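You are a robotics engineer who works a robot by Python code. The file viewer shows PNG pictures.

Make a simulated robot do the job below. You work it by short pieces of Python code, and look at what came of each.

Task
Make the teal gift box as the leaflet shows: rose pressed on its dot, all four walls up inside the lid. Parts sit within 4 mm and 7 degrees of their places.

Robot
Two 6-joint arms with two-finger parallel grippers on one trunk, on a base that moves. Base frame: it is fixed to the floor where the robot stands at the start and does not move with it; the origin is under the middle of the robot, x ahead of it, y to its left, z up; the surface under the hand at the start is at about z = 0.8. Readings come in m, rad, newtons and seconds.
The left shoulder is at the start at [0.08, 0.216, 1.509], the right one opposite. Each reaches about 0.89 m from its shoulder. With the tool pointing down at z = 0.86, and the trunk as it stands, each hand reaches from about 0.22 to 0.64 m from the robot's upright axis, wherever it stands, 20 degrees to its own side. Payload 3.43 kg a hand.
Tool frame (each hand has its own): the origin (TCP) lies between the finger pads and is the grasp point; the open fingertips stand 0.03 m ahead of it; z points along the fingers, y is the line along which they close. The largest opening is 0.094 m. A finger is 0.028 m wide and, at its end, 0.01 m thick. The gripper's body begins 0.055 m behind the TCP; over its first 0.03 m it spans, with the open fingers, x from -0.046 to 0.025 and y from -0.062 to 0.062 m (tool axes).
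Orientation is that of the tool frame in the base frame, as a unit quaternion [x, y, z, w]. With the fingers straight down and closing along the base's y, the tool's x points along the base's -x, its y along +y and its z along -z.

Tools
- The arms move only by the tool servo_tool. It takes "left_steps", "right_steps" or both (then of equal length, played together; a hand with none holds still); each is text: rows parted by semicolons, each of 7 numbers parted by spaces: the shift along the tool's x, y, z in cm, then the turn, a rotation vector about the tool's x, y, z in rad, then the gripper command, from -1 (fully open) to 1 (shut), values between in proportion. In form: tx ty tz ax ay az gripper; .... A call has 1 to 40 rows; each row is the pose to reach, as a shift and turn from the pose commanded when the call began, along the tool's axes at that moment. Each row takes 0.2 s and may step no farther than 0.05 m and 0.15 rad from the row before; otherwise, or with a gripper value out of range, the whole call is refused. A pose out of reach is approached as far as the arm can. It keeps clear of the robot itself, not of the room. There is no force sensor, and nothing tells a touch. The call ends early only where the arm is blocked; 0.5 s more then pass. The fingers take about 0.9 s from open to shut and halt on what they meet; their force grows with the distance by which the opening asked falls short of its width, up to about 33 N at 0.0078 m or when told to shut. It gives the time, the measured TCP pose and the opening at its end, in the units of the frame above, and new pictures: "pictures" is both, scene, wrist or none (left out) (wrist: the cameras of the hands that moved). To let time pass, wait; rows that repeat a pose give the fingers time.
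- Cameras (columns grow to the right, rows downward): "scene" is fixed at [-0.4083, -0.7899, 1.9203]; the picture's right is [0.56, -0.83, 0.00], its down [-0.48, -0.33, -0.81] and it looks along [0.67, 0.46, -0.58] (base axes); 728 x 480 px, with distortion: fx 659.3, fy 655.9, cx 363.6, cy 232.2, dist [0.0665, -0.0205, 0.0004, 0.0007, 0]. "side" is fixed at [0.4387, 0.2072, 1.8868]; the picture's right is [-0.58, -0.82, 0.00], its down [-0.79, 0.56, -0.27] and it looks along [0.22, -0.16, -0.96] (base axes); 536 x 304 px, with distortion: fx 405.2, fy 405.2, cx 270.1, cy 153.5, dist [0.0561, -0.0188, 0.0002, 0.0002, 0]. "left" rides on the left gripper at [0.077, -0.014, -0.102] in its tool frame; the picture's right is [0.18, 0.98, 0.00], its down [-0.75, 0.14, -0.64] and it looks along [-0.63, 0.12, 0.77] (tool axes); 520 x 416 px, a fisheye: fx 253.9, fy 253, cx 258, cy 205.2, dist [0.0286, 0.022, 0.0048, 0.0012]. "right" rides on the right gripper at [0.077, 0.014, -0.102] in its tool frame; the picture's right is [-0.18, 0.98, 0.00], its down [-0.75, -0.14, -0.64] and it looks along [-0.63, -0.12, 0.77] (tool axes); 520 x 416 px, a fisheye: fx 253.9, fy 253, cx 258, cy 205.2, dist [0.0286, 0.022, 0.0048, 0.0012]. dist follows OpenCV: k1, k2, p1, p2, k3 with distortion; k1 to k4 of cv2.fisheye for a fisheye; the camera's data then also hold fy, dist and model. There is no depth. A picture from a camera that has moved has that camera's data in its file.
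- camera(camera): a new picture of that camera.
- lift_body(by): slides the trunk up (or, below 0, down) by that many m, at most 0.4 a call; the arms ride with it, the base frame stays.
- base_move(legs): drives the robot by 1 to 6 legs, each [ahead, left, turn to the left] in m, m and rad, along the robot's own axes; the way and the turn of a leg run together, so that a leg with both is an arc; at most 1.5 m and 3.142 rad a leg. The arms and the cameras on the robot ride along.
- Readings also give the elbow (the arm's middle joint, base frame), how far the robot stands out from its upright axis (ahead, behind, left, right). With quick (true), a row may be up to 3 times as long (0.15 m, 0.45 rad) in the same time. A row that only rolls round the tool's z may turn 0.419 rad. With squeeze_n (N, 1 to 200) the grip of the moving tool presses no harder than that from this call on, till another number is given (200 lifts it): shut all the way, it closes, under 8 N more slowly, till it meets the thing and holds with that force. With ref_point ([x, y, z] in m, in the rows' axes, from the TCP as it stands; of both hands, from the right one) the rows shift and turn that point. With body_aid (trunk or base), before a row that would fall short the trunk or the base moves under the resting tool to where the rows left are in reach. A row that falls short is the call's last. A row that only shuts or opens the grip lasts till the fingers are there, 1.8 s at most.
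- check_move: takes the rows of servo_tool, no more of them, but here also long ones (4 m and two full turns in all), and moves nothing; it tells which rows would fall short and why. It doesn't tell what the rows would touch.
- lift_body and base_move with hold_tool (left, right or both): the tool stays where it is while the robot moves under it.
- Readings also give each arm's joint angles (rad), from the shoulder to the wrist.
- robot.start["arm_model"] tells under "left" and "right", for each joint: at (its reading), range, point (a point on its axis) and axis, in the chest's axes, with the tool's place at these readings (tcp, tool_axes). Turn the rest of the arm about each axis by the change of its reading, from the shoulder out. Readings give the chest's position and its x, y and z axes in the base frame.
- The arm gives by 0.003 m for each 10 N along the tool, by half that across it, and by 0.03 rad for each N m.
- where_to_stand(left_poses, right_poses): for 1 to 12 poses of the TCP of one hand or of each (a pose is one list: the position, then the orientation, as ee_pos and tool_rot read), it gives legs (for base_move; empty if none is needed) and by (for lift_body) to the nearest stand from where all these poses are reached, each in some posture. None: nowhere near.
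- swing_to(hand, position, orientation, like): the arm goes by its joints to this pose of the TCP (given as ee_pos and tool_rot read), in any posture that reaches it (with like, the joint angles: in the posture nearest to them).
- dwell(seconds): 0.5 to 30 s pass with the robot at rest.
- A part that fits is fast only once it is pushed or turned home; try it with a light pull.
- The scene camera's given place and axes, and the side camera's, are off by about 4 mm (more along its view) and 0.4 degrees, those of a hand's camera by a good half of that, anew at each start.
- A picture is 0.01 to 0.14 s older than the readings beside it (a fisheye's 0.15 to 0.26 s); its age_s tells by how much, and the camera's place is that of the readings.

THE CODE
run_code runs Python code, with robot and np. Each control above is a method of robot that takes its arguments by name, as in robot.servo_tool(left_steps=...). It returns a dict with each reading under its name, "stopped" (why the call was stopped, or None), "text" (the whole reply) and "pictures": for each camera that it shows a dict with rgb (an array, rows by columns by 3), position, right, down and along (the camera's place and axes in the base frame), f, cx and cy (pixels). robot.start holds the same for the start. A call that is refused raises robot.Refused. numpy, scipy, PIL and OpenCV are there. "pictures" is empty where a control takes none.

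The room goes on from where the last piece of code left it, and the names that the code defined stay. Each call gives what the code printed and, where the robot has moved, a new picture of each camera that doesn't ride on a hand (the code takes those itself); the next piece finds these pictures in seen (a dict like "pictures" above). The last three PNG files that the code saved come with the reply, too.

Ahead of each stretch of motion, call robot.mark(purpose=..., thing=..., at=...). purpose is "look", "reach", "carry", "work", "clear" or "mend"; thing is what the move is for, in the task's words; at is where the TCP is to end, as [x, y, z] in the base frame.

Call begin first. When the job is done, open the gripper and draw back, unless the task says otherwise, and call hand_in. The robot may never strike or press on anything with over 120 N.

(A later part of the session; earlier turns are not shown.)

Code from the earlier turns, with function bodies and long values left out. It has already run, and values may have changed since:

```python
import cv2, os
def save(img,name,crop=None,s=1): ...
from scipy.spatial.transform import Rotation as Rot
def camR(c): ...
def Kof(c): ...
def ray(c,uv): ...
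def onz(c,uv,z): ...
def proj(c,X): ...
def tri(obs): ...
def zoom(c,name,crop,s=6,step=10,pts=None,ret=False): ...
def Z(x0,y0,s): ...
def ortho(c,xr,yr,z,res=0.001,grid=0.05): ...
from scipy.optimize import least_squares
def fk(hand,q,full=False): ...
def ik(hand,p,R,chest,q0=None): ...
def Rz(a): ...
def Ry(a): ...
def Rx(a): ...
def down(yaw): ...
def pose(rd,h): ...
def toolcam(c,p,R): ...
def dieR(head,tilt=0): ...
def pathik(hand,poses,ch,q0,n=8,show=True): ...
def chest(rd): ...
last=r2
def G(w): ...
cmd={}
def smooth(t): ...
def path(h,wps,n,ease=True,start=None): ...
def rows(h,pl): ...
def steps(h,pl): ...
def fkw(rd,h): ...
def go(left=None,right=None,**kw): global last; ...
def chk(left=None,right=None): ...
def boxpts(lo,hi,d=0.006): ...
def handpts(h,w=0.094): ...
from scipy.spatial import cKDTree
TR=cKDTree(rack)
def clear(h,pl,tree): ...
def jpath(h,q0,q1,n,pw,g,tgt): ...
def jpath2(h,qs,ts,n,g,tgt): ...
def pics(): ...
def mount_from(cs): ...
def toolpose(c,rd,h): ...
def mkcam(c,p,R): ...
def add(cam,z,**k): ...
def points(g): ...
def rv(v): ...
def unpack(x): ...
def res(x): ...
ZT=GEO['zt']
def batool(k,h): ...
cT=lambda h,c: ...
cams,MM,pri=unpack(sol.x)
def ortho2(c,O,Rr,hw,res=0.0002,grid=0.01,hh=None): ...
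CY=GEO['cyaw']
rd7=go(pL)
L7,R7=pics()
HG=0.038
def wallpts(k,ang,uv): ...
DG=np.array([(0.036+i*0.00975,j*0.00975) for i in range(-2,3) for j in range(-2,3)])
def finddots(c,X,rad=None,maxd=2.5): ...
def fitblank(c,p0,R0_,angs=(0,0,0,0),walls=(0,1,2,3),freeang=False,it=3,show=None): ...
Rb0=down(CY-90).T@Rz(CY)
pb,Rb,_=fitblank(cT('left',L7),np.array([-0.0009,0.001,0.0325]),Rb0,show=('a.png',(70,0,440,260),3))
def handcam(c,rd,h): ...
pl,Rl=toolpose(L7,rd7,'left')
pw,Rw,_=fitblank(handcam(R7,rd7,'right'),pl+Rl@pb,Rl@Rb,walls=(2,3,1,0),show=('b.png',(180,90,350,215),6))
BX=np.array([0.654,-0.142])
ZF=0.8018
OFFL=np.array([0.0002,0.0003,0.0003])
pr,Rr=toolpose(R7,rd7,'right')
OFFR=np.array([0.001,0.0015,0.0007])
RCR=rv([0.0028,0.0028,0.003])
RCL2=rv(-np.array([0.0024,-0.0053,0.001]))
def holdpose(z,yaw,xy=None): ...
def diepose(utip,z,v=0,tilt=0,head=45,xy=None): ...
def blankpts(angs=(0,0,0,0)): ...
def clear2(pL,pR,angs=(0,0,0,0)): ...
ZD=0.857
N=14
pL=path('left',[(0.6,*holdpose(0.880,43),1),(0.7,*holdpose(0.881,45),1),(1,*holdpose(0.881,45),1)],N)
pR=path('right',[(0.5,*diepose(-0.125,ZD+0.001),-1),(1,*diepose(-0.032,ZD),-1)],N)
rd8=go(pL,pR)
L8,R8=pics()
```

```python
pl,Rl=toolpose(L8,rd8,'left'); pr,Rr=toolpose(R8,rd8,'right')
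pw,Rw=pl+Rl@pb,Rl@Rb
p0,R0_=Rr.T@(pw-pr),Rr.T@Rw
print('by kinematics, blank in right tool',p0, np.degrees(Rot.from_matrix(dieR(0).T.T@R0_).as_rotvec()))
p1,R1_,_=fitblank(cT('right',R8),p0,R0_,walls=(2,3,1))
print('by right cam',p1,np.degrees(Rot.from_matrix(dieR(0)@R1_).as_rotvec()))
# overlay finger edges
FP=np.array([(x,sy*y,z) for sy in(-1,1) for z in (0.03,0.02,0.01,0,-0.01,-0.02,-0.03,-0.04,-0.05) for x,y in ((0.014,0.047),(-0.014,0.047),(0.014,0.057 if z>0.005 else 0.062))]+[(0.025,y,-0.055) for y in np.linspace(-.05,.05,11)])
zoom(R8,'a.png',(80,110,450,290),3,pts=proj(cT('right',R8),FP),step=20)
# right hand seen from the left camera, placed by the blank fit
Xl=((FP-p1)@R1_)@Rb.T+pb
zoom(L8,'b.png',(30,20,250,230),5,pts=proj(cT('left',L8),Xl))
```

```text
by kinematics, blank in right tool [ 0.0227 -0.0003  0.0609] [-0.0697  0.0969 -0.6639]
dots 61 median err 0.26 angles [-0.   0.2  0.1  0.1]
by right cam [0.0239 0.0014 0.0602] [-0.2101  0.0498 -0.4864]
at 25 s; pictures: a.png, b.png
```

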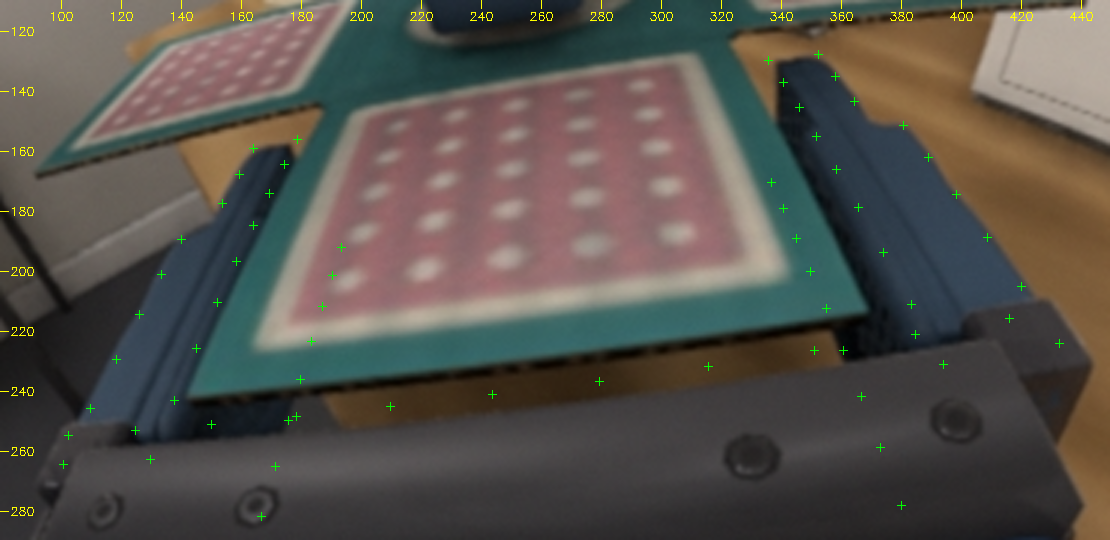

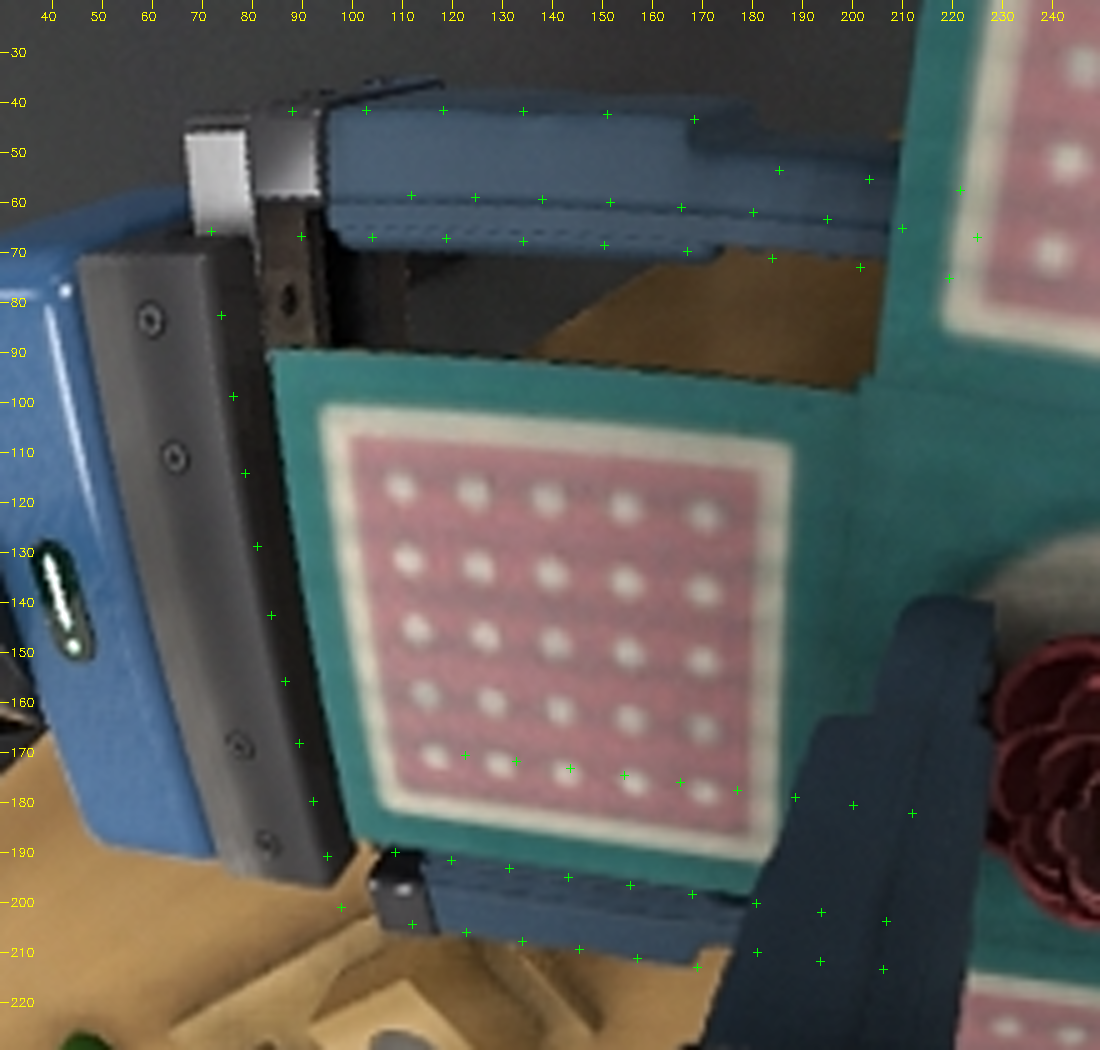

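```python
robot.mark(purpose='work',thing='fold the first two opposite walls up',at=list(holdpose(0.806,45)[0]))
zs=[0.878,0.874,0.871,0.868,0.865,0.862,0.858,0.853,0.848]
pL=[holdpose(z,45)+(1,) for z in zs]
dp=diepose(-0.0295,ZD,v=-0.001,head=44.5)
pR=path('right',[(0.25,*dp,-1),(1,*dp,-1)],len(zs),ease=False)
rd9=go(pL,pR)
L9,R9=pics()
save(L9['rgb'],'l.png',s=2); save(R9['rgb'],'r.png',s=2)
```

```text
t 26.8 stopped None
left cmd [ 0.6525 -0.1416  0.8821] read [ 0.6519 -0.1405  0.8832] rot err [ 0.0046 -0.0053 -0.0015] w 0.0368
right cmd [ 0.6133 -0.1829  0.8577] read [ 0.6122 -0.1831  0.8565] rot err [-0.0007 -0.0004  0.0039] w 0.0941
at 27 s; pictures: scene, side, l.png, r.png
```

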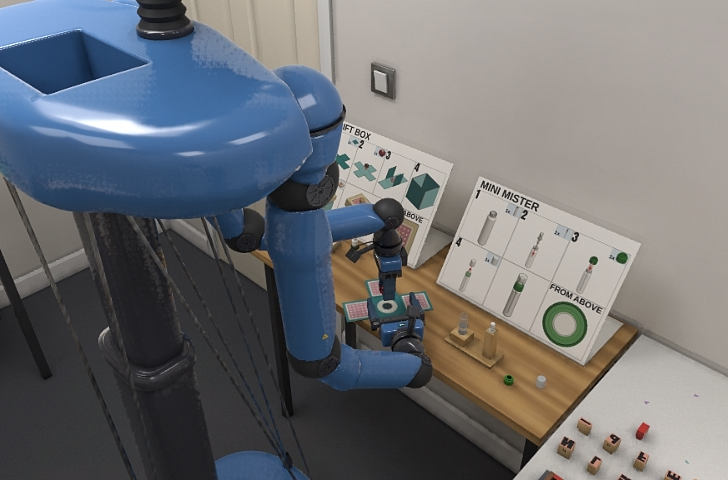

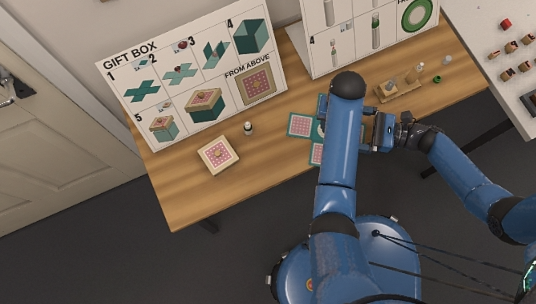

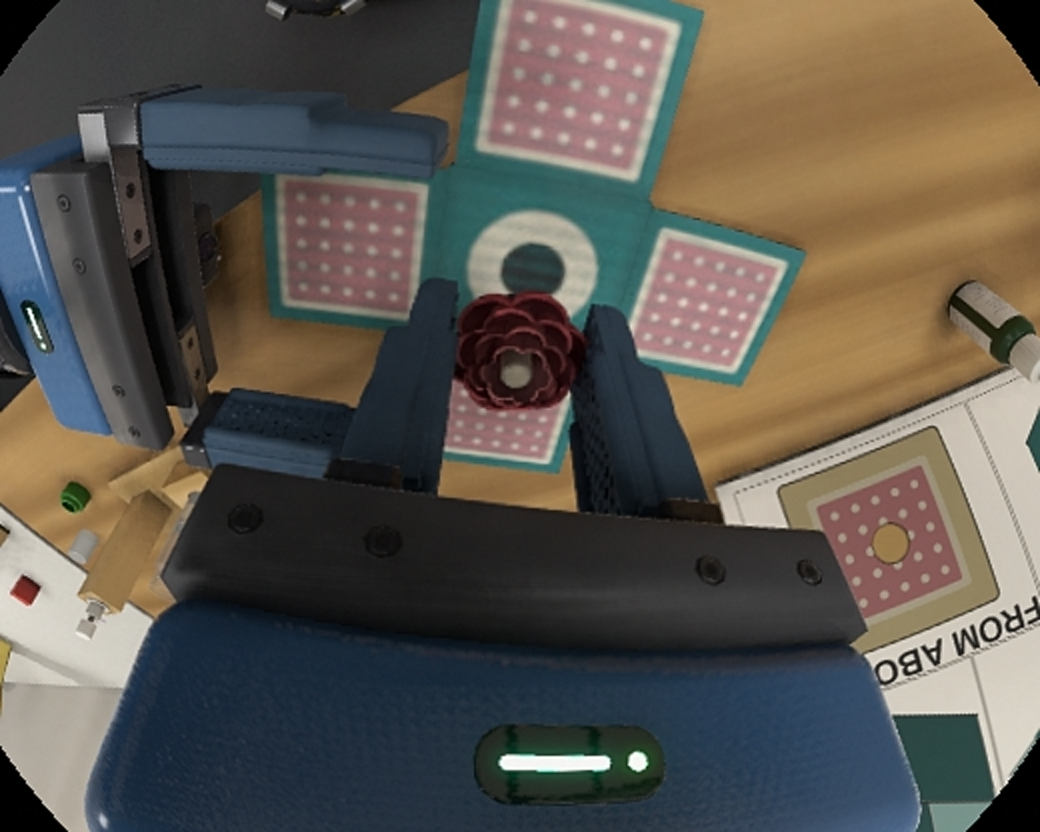

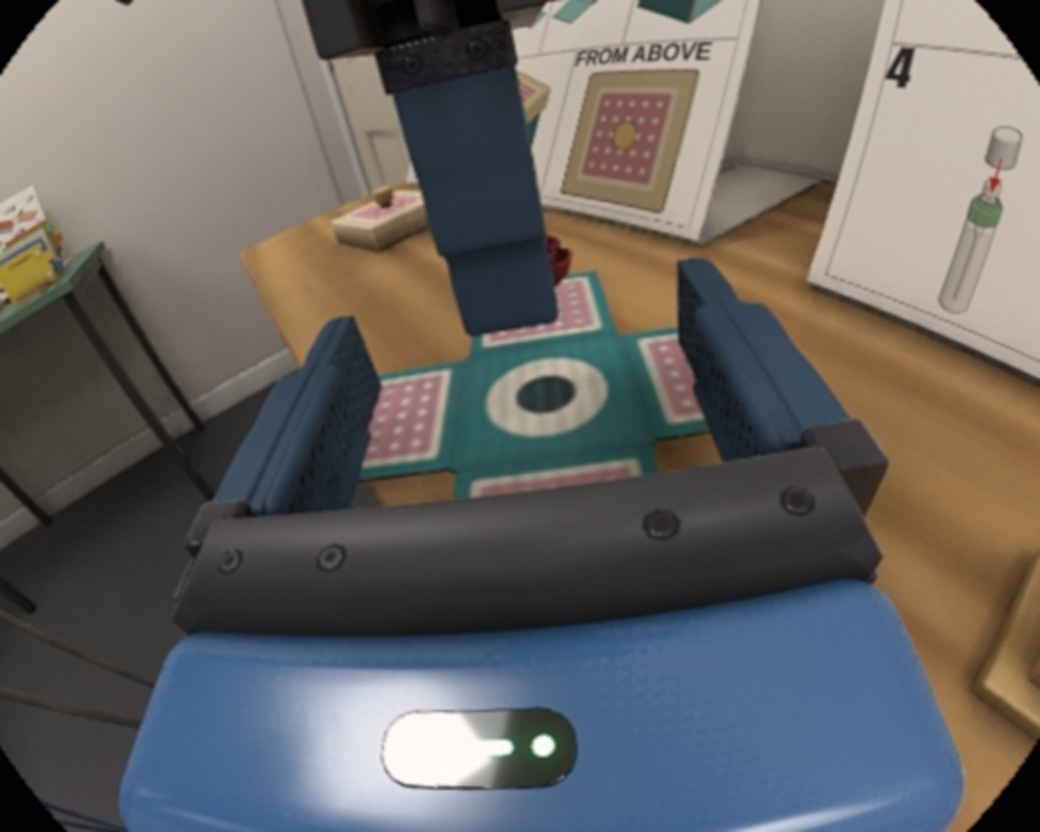

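```python
cL=handcam(L9,rd9,'left'); cR=handcam(R9,rd9,'right')
c0=onz(cL,[(266.2,134.8)],ZF)[0]; print(c0,onz(cR,[(272.8,196.7)],ZF)[0])
pw,Rw,an=fitblank(cL,c0,Rz(44),freeang=False,it=4); print(pw,np.degrees(Rot.from_matrix(Rw).as_rotvec()))
pw2,Rw2,an=fitblank(cL,pw,Rw,freeang=True,show=('a.png',(110,0,420,250),4)); print(pw2,np.degrees(Rot.from_matrix(Rw2).as_rotvec()))
zoom(R9,'b.png',(160,110,370,270),6)
zoom(seen['scene'],'c.png',(335,260,445,350),10)
```

```text
[ 0.6584 -0.1359  0.8018] [ 0.6584 -0.1387  0.8018]
dots 89 median err 0.18 angles [0.1 0.  0.  0. ]
[ 0.6606 -0.1371  0.7992] [ 0.062   0.0848 45.344 ]
dots 89 median err 0.16 angles [0.8 0.6 0.1 0.3]
[ 0.6606 -0.1371  0.7989] [-0.034  0.238 45.349]
at 27 s; pictures: a.png, b.png, c.png
```

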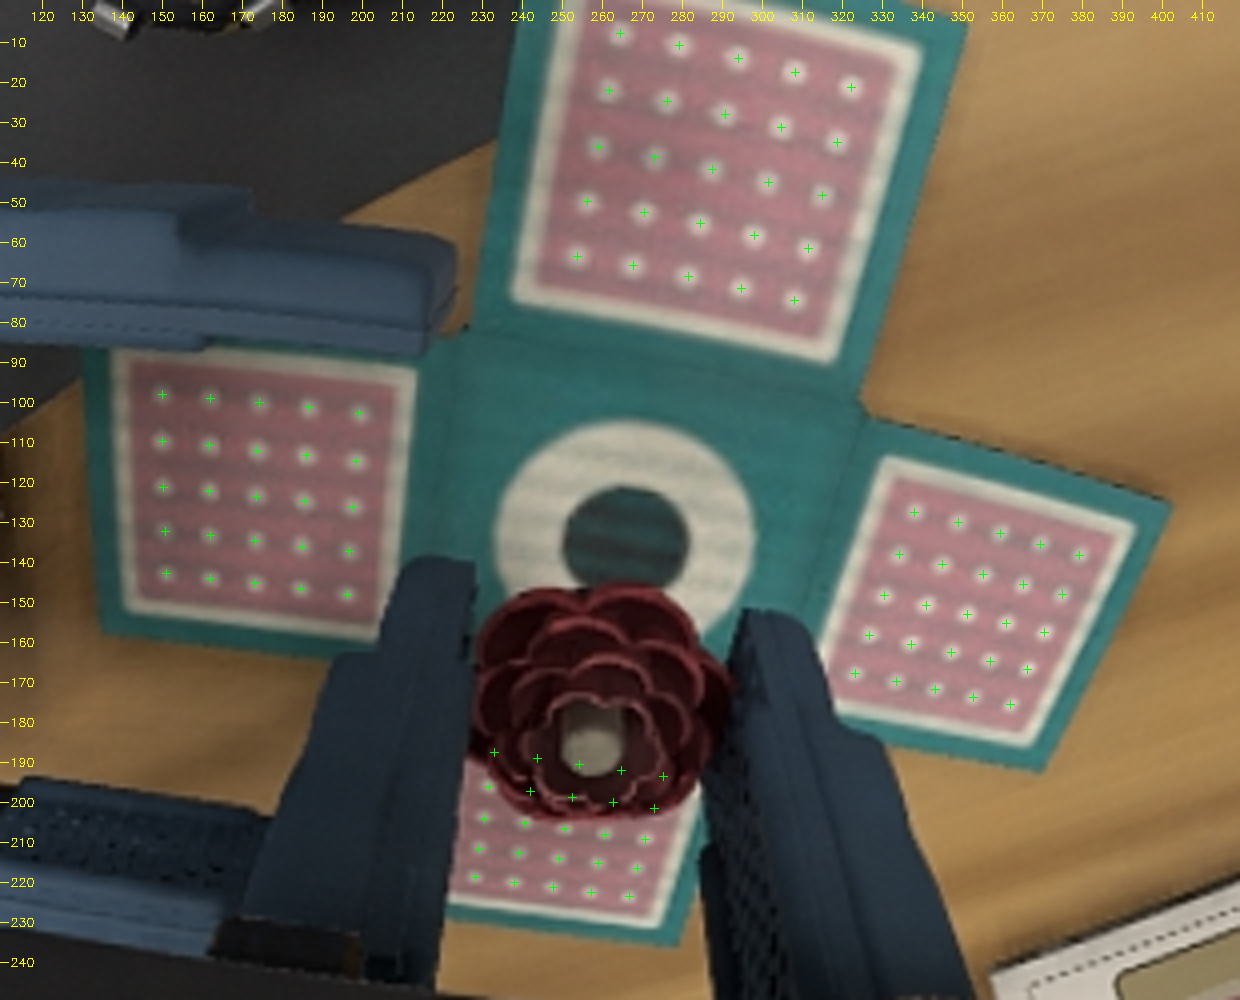

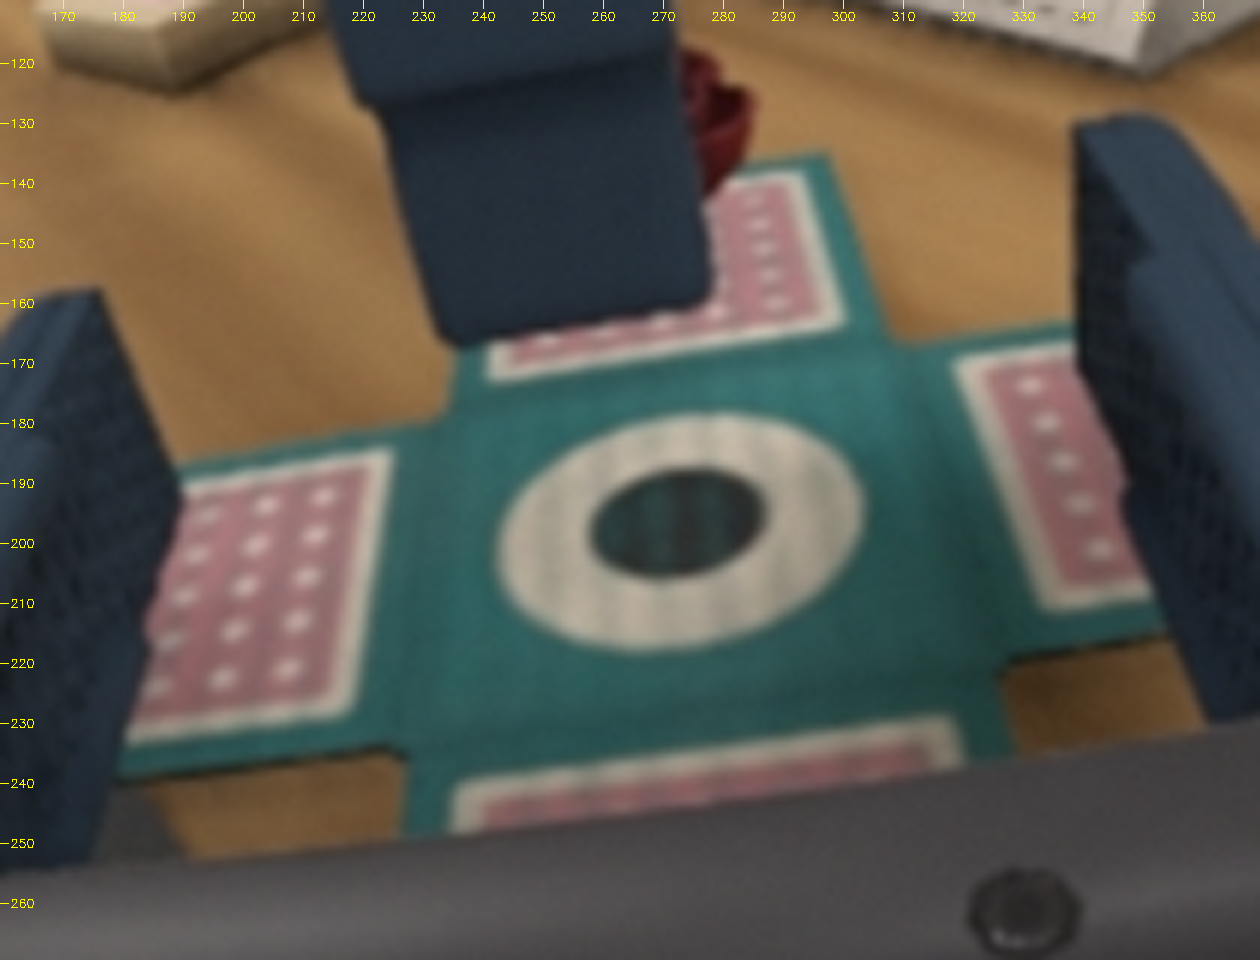

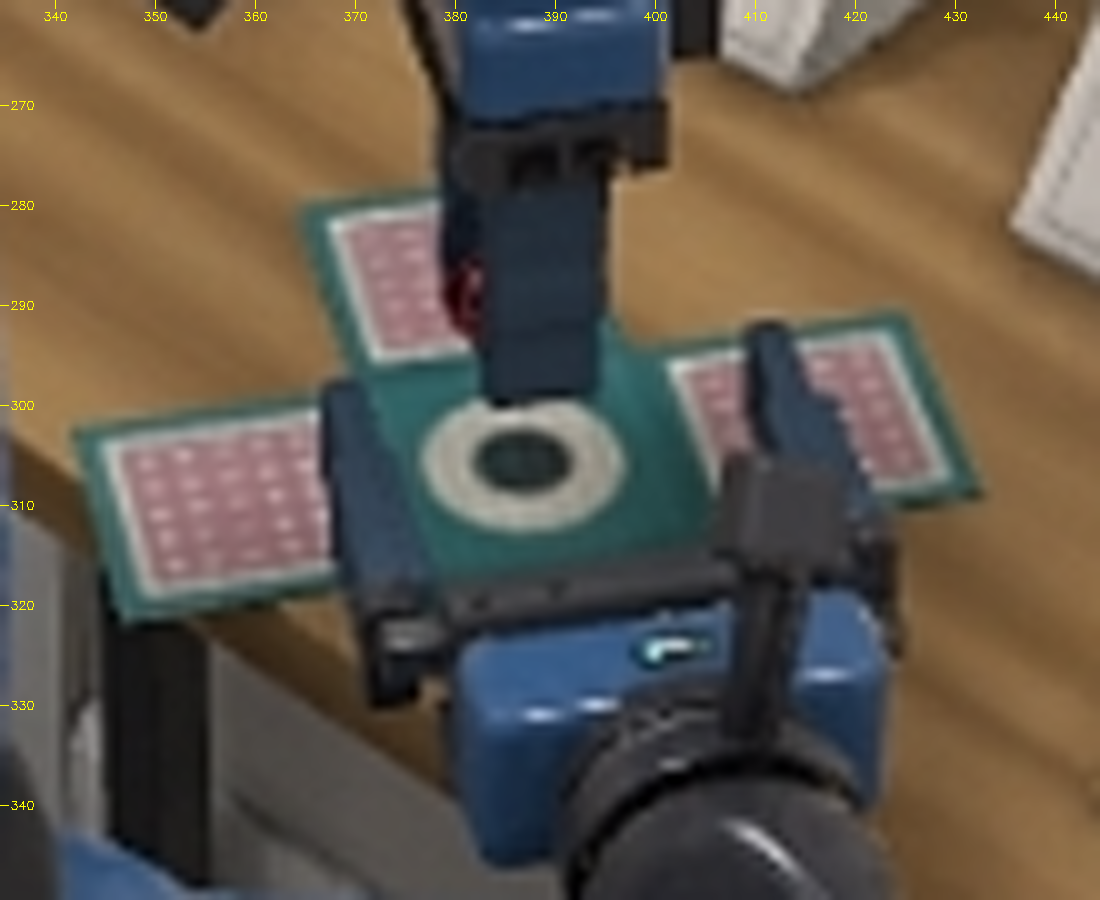

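```python
E=np.vstack([onz(cams['L5'],[(167.0,80.0),(190.3,35.0),(209.8,0.5),(124.8,174),(108.3,231)],ZT-0.001),onz(cams['L2'],[(89.5,2),(45,53),(2,125)],ZT-0.001)])
print(E)
a,b=np.polyfit(E[:,1],E[:,0],1); print('edge x=',a,'*y+',b,np.degrees(np.arctan(a)),E[:,0]-(a*E[:,1]+b))
EA,EB=a,b
def edged(xy): return (xy[...,0]-(EA*xy[...,1]+EB))/np.hypot(1,EA)
pl,Rl=toolpose(L9,rd9,'left')
pt,Rt,_=fitblank(cT('left',L9),Rl.T@(pw-pl),Rl.T@Rw); print('blank in left tool',pt,np.degrees(Rot.from_matrix(Rb0.T@Rt).as_rotvec()),'tool',pl,cmd['left'][0])
print('centre from edge',edged(pw[:2]))
zoom(L9,'a.png',(190,100,330,220),8,pts=[Z(190,100,8)(545,706)])
save(ortho2(handcam(R7,rd7,'right'),(0.56,-0.25,ZT),np.eye(3),0.12,0.0003),'b.png')
```

```text
[[ 0.5833 -0.1211  0.8   ]
 [ 0.5886 -0.09    0.8   ]
 [ 0.5921 -0.0674  0.8   ]
 [ 0.5668 -0.2038  0.8   ]
 [ 0.5543 -0.2808  0.8   ]
 [ 0.6479  0.2641  0.8   ]
 [ 0.6364  0.2031  0.8   ]
 [ 0.6209  0.0956  0.8   ]]
edge x= 0.17124187714158215 *y+ 0.6030681739874898 9.717186814062414 [ 0.001   0.0009  0.0006 -0.0014 -0.0007 -0.0004 -0.0015  0.0015]
dots 89 median err 0.18 angles [0.1 0.  0.  0. ]
blank in left tool [-0.0034  0.0086  0.0842] [0.2047 0.1924 0.229 ] tool [ 0.6518 -0.1408  0.8833] [ 0.6525 -0.1416  0.8821]
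centre from edge 0.0798723362876047
at 27 s; pictures: a.png, b.png
```

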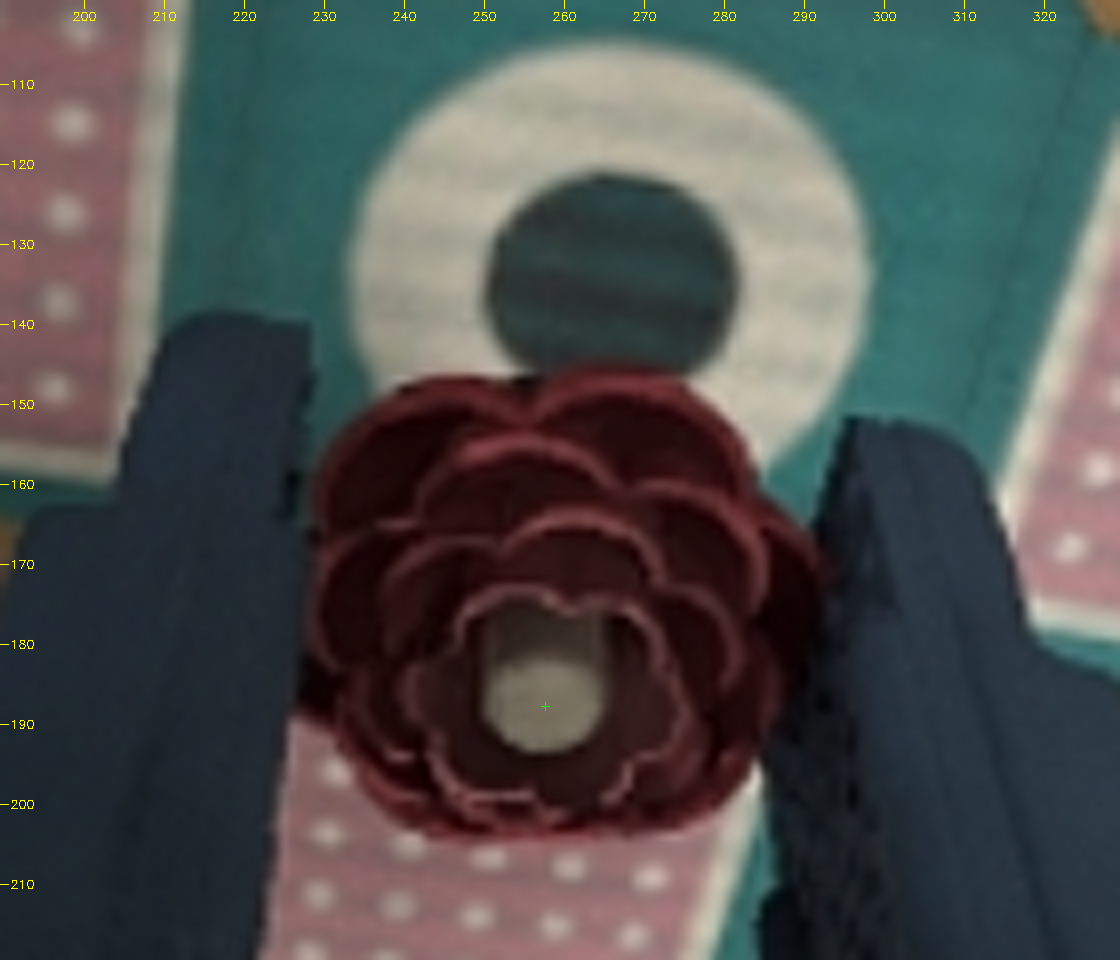

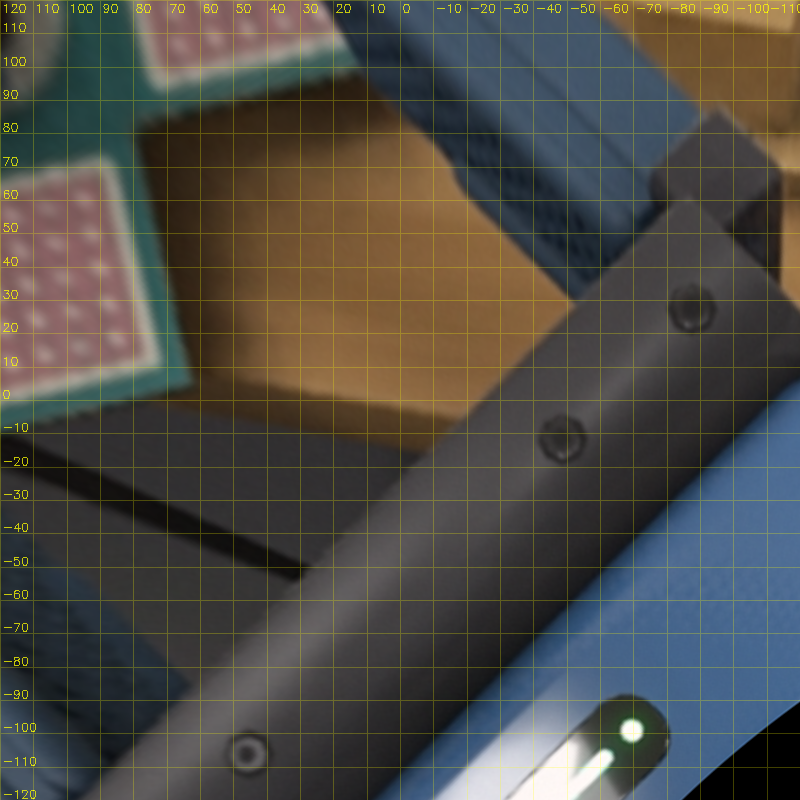

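```python
q=robot.camera(camera='left'); L9b=q['pictures']['left']; print(q.keys(),L9b['age_s'],L9b['position'],L9['position'])
pt,Rt,_=fitblank(cT('left',L9b),pt,Rt); print(pt)
q=robot.camera(camera='right'); R9b=q['pictures']['right']
cR=handcam(R9b,rd9,'right'); pq,Rq,_=fitblank(cR,np.array([0.659,-0.138,0.801]),Rz(45.3),walls=(0,1,3),show=('a.png',(160,110,370,270),6)); print(pq,np.degrees(Rot.from_matrix(Rq).as_rotvec()))
print('scene',onz(cams['S'],[Z(335,260,10)(523,462)],ZF), 'tri',tri([(cams['S'],Z(335,260,10)(523,462)),(cR,Z(160,110,6)(678,523)),(handcam(L9,rd9,'left'),Z(190,100,8)(612,282))]))
print('fk',fkw(rd9,'left')[0],fkw(rd7,'left')[0]-toolpose(L7,rd7,'left')[0],fkw(rd8,'left')[0]-toolpose(L8,rd8,'left')[0],rd9['chest position'],rd8['chest position'])
```

```text
dict_keys(['stopped', 'text', 'taken', 'pictures']) 0.229 [ 0.587  -0.0968  0.9853] [ 0.587  -0.0968  0.9853]
dots 89 median err 0.19 angles [0.1 0.  0.  0. ]
[-0.0034  0.0086  0.0842]
dots 27 median err 0.13 angles [ 0. -0.  0. -0.]
[ 0.6592 -0.1381  0.8018] [ 0.0981  0.0471 45.5044]
scene [[ 0.66   -0.1376  0.8018]] tri (array([ 0.6597, -0.1369,  0.8006]), [array([-0.3,  0.3]), array([-0. , -0.4]), array([0. , 1.3])])
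fk [ 0.6513 -0.1402  0.8824] [-0.0005  0.0004  0.0001] [-0.0004  0.0002  0.0001] [0.1968, -0.0171, 1.4285] [0.1968, -0.017, 1.4285]
at 27 s; pictures: a.png
```

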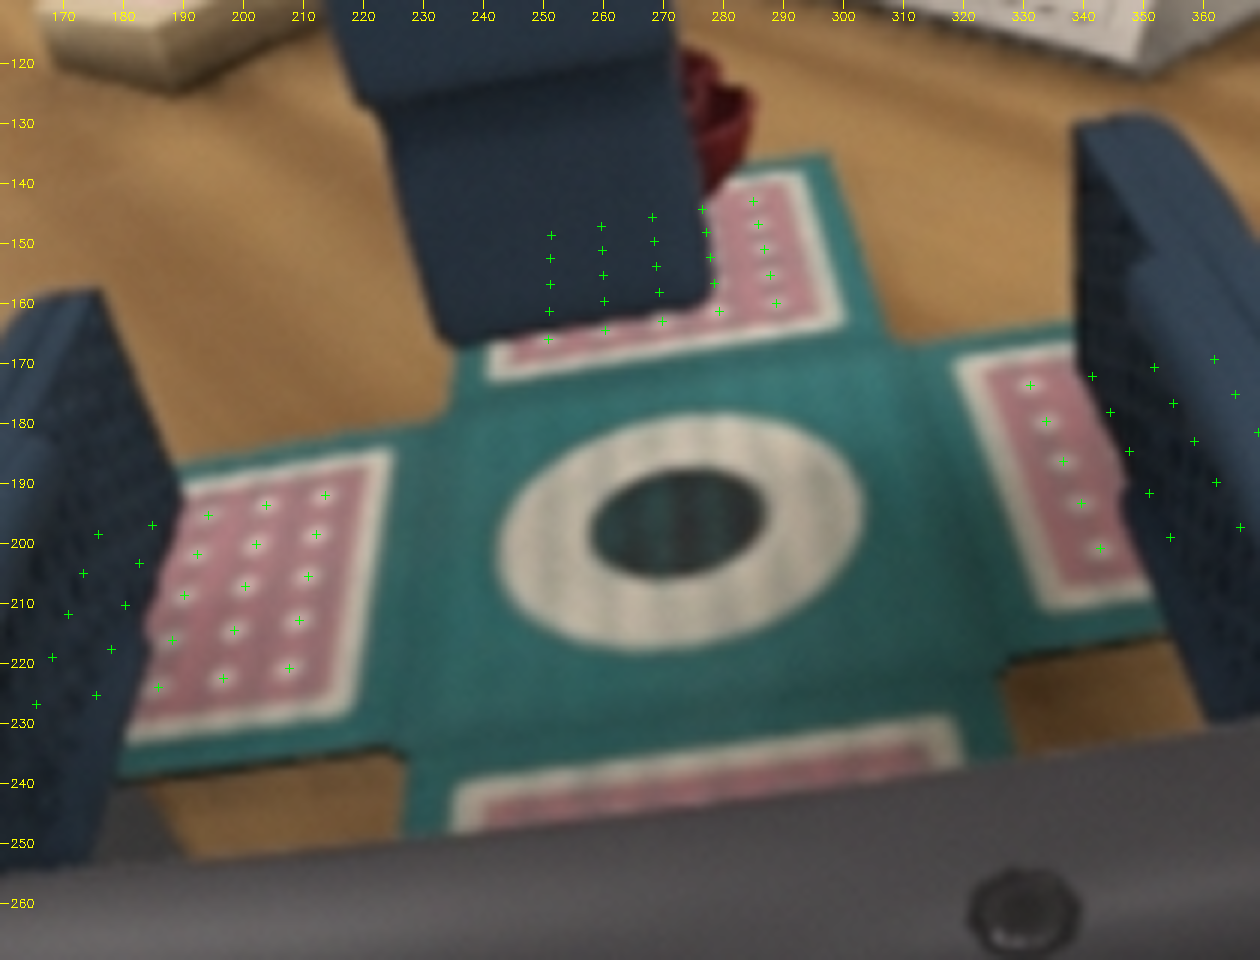

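```python
def tabled(X):
    d=edged(X[:,:2]); h=X[:,2]-ZT
    return np.where(d>0,h,np.hypot(d,np.maximum(h,0)))
def clearT(h,pl): return np.array([tabled(handpts(h,0.047*(1-g))@R.T+p).min() for p,R,g in pl])
PSI=20.; HEAD=35.; TILT=22.
BX=np.array([0.641,-0.135]); print('centre from edge',edged(BX))
TIPC=np.array([(x,y,z) for x in(-.013,.013) for y,z in ((-.007,.030),(.007,.030),(-.010,.026),(.010,.026))])
def foldpose(th,rad=0.058,v=0.004):
    R=dieR(HEAD,TILT); a=np.radians(th); W=Rz(PSI)
    e=W@[-np.cos(a),0,np.sin(a)]; n=W@[np.sin(a),0,np.cos(a)]   # n: inner face normal
    P=np.r_[BX,ZF]+W@[-HG,v,0]+e*rad-n*0.0012
    T=TIPC@R.T; top=R@[0.013,0,0.030]
    p=P-top-n*((T@n).max()-top@n)
    return p+OFFR,RCR@R
ch=chest(last)
q=np.array(last['right_joint angles'])
for th in (-12,0,30,60,93):
    q,e,el=ik('right',*foldpose(th),ch,q); print(th,foldpose(th)[0],q.round(2),round(e,4),el.round(2))
pre=foldpose(-14)
N=16
p_now=cmd['right'][0]
pR=path('right',[(0.45,p_now+Rz(45)@[-0.085,0.018,-0.002],RCR@dieR(40,12),0),(0.72,pre[0]+[-0.008,-0.006,0.028],RCR@dieR(36,19),0.9),(1,*pre,1)],N)
print(clearT('right',pR)); print(clear('right',pR,TR).min())
Bw=blankpts()@Rz(45.4).T+[0.6597,-0.1376,ZF]; tb=cKDTree(Bw)
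print(np.array([tb.query(handpts('right',0.047*(1-g))@R.T+p)[0].min() for p,R,g in pR]))
print('fold arc to table',clearT('right',[foldpose(t)+(1,) for t in (-14,0,10,20,40,60,93)]))
chk(right=pR)
```

```text
centre from edge 0.0601735954375748
-12 [ 0.5256 -0.1806  0.7858] [ 0.16 -0.37  0.    1.32  1.58 -0.86  1.08] 0.0 [ 0.15 -0.21  1.08]
0 [ 0.5236 -0.1813  0.799 ] [ 0.17 -0.4   0.    1.39  1.54 -0.87  1.13] 0.0 [ 0.14 -0.21  1.08]
30 [ 0.53   -0.179   0.8289] [ 0.14 -0.44  0.    1.53  1.46 -0.85  1.27] 0.0 [ 0.12 -0.21  1.08]
60 [ 0.5486 -0.1722  0.8505] [ 0.06 -0.43  0.    1.61  1.41 -0.79  1.39] 0.0 [ 0.12 -0.22  1.08]
93 [ 0.5782 -0.1615  0.8598] [-0.03 -0.38  0.    1.61  1.37 -0.71  1.49] 0.0 [ 0.14 -0.23  1.08]
[0.0114 0.0125 0.0139 0.0154 0.017  0.0187 0.024  0.0307 0.0174 0.0189 0.0231 0.0215 0.0208 0.0195 0.0173 0.0148]
0.02645947032384038
[0.0247 0.0386 0.0398 0.0386 0.0373 0.0363 0.036  0.0336 0.0202 0.0068 0.014  0.0156 0.0167 0.0184 0.0185 0.0169]
fold arc to table [0.0148 0.0172 0.0189 0.0199 0.0186 0.0253 0.0345]
R step (np.float64(0.024299613698361987), 0.0405820983152871)
right hand would fall short: row 9 (row 9: the arm would meet the robot's body; short by 0.02 m and 0.035 rad; another posture of the arm reaches the last pose; with body_aid the robot looks for a place from which the rows are in reach)
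at 27 s; pictures: scene, side
```

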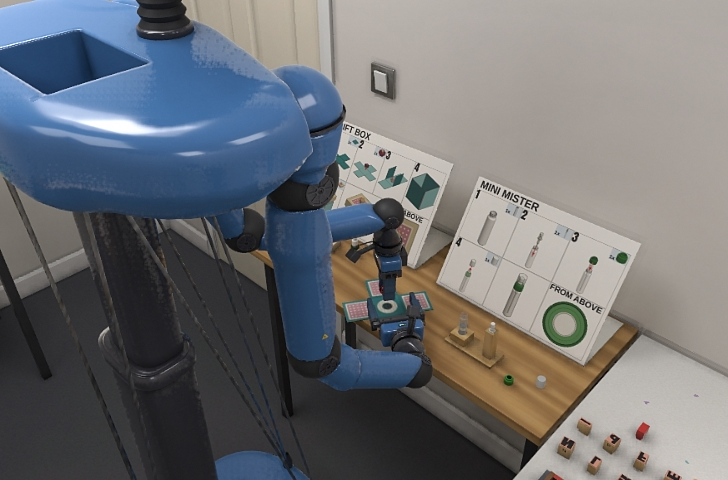

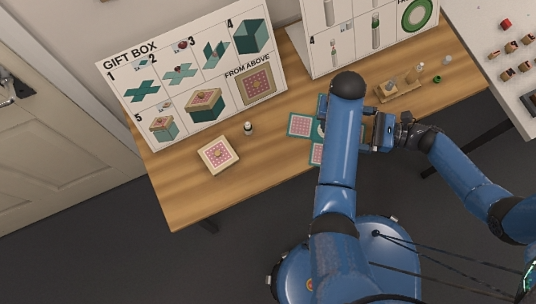

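```python
q=np.array(last['right_joint angles'])
for p,R,g in pR:
    q,e,el=ik('right',p,R,ch,q); print(p,q.round(2),el.round(3))
arc=[foldpose(t)+(1,) for t in (-14,0,15,30,45,60,75,93,60,30,0,-14)]
print(robot.check_move(right_steps=rows('right',arc))['text'])
```

```text
[ 0.6056 -0.1923  0.8577] [ 0.22 -0.12  0.    1.12  1.78 -1.22  0.97] [ 0.231 -0.241  1.064]
[ 0.5962 -0.2024  0.8576] [ 0.27 -0.15  0.    1.16  1.73 -1.25  1.  ] [ 0.223 -0.237  1.065]
[ 0.5857 -0.2119  0.8575] [ 0.32 -0.17  0.    1.21  1.68 -1.27  1.03] [ 0.214 -0.231  1.065]
[ 0.5745 -0.2198  0.8573] [ 0.37 -0.21  0.    1.26  1.63 -1.28  1.06] [ 0.205 -0.224  1.066]
[ 0.5635 -0.2255  0.857 ] [ 0.42 -0.24  0.    1.31  1.57 -1.3   1.09] [ 0.196 -0.216  1.068]
[ 0.553  -0.2289  0.8566] [ 0.45 -0.27  0.    1.36  1.53 -1.3   1.12] [ 0.187 -0.207  1.07 ]
[ 0.5435 -0.2302  0.856 ] [ 0.48 -0.31  0.    1.41  1.49 -1.3   1.14] [ 0.179 -0.199  1.072]
[ 0.5349 -0.2266  0.8524] [ 0.48 -0.34  0.    1.45  1.46 -1.27  1.16] [ 0.169 -0.191  1.075]
[ 0.5264 -0.2113  0.839 ] [ 0.42 -0.38  0.    1.45  1.47 -1.18  1.14] [ 0.155 -0.188  1.078]
[ 0.5202 -0.1944  0.8227] [ 0.32 -0.4   0.    1.42  1.51 -1.06  1.11] [ 0.143 -0.192  1.08 ]
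[ 0.5182 -0.1861  0.8107] [ 0.25 -0.41  0.    1.4   1.54 -0.97  1.1 ] [ 0.138 -0.198  1.081]
[ 0.5184 -0.1837  0.8025] [ 0.23 -0.4   0.    1.38  1.56 -0.94  1.08] [ 0.139 -0.202  1.08 ]
[ 0.5192 -0.1821  0.7956] [ 0.21 -0.39  0.    1.35  1.57 -0.91  1.07] [ 0.141 -0.205  1.079]
[ 0.521  -0.181   0.7903] [ 0.19 -0.38  0.    1.33  1.58 -0.89  1.07] [ 0.144 -0.208  1.078]
[ 0.5235 -0.1805  0.7863] [ 0.17 -0.37  0.    1.32  1.58 -0.87  1.07] [ 0.146 -0.211  1.077]
[ 0.5262 -0.1804  0.7836] [ 0.16 -0.36  0.    1.31  1.59 -0.86  1.07] [ 0.149 -0.213  1.077]
every row is in reach
at 27 s; pictures: scene, side
```

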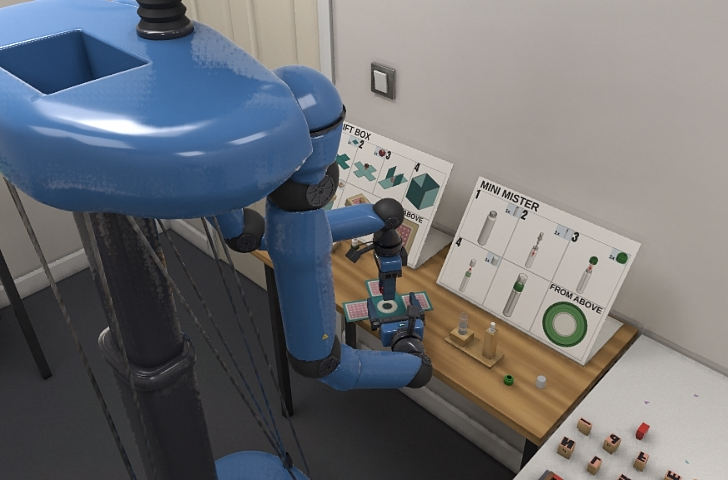

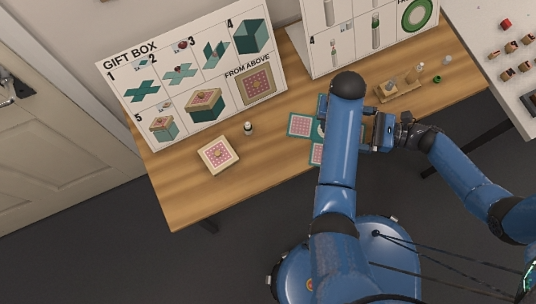

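```python
pR=path('right',[(0.42,p_now+[-0.056,-0.020,-0.002],RCR@dieR(37,10),0.0),(0.72,pre[0]+[-0.009,-0.006,0.034],RCR@dieR(34,19),0.9),(1,*pre,1)],15)
pR+= [pR[-1]]*2
Rh=cmd['left'][1]; touch2=np.array([0.6589,-0.1374,0.8360])
pL=path('left',[(0.6,touch2+[0,0,0.018],Rh,1),(1,touch2+[0,0,0.002],Rh,1)],11)+[(touch2+[0,0,z],Rh,1.0) for z in (0,-0.002,-0.004,-0.005,-0.005,-0.005)]
print(clearT('right',pR)); print(clear('right',pR,TR).min())
print(np.array([tb.query(handpts('right',0.047*(1-g))@R.T+p)[0].min() for p,R,g in pR]))
print(clear2(pL,pR)[1]); chk(pL,pR)
```

```text
[0.0113 0.0124 0.0136 0.015  0.0165 0.018  0.0239 0.0234 0.0171 0.0246 0.0239 0.0217 0.0202 0.0178 0.0148 0.0148 0.0148]
0.029077431351751337
[0.0197 0.0277 0.0367 0.0384 0.0371 0.0356 0.0328 0.0227 0.0089 0.0127 0.0153 0.0161 0.0168 0.0184 0.0169 0.0169 0.0169]
[0.0303 0.0296 0.0307 0.0357 0.0434 0.0518 0.0542 0.0627 0.0737 0.0796 0.0811 0.0813 0.0795 0.0772 0.0748 0.0748 0.0748]
L step (np.float64(0.0052133764163479), 9.442708822110209e-17)
R step (np.float64(0.01944383532386279), 0.045947854401174514)
every row is in reach
at 27 s; pictures: scene, side
```

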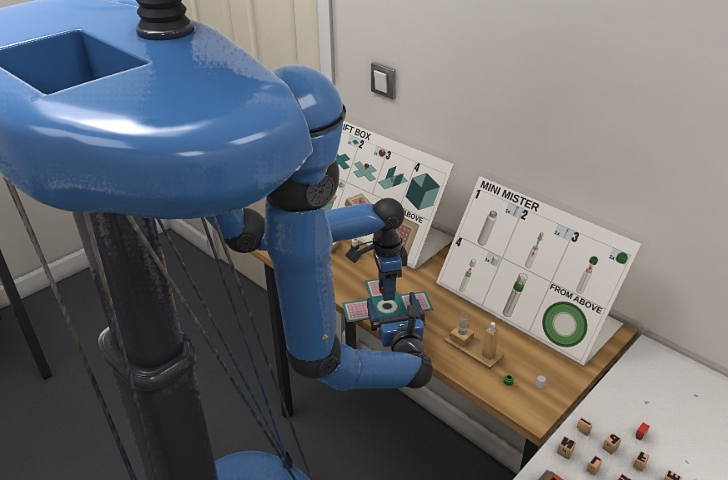

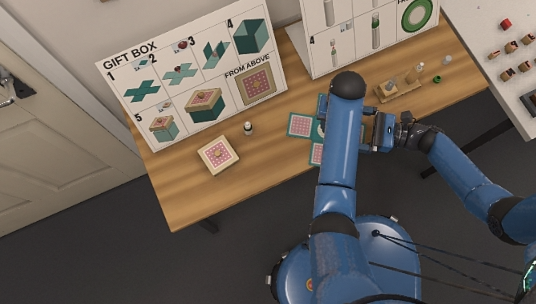

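```python
robot.mark(purpose='mend',thing='rose pressed on its dot again',at=list(touch2))
rd10=go(pL,pR)
L10,R10=pics()
pt,Rt,_=fitblank(cT('left',L10),pb,Rb); print('blank in left tool',pt,np.degrees(Rot.from_matrix(Rb0.T@Rt).as_rotvec()),'before',pb)
zoom(L10,'a.png',(190,100,330,220),8,pts=[Z(190,100,8)(545,706)]); save(R10['rgb'],'r.png',s=2)
```

```text
t 30.9 stopped None
left cmd [ 0.6589 -0.1374  0.831 ] read [ 0.6579 -0.1373  0.8356] rot err [ 0.002  -0.0064 -0.0015] w 0.0368
right cmd [ 0.5262 -0.1804  0.7836] read [ 0.5241 -0.1805  0.7826] rot err [-0.0021 -0.0028 -0.0005] w 0.0
dots 80 median err 0.2 angles [ 0.1  0.   0.  -0.1]
blank in left tool [-0.0013  0.0015  0.0337] [0.3425 0.2153 0.2395] before [-0.0012  0.0011  0.0338]
at 31 s; pictures: scene, side, a.png, r.png
```

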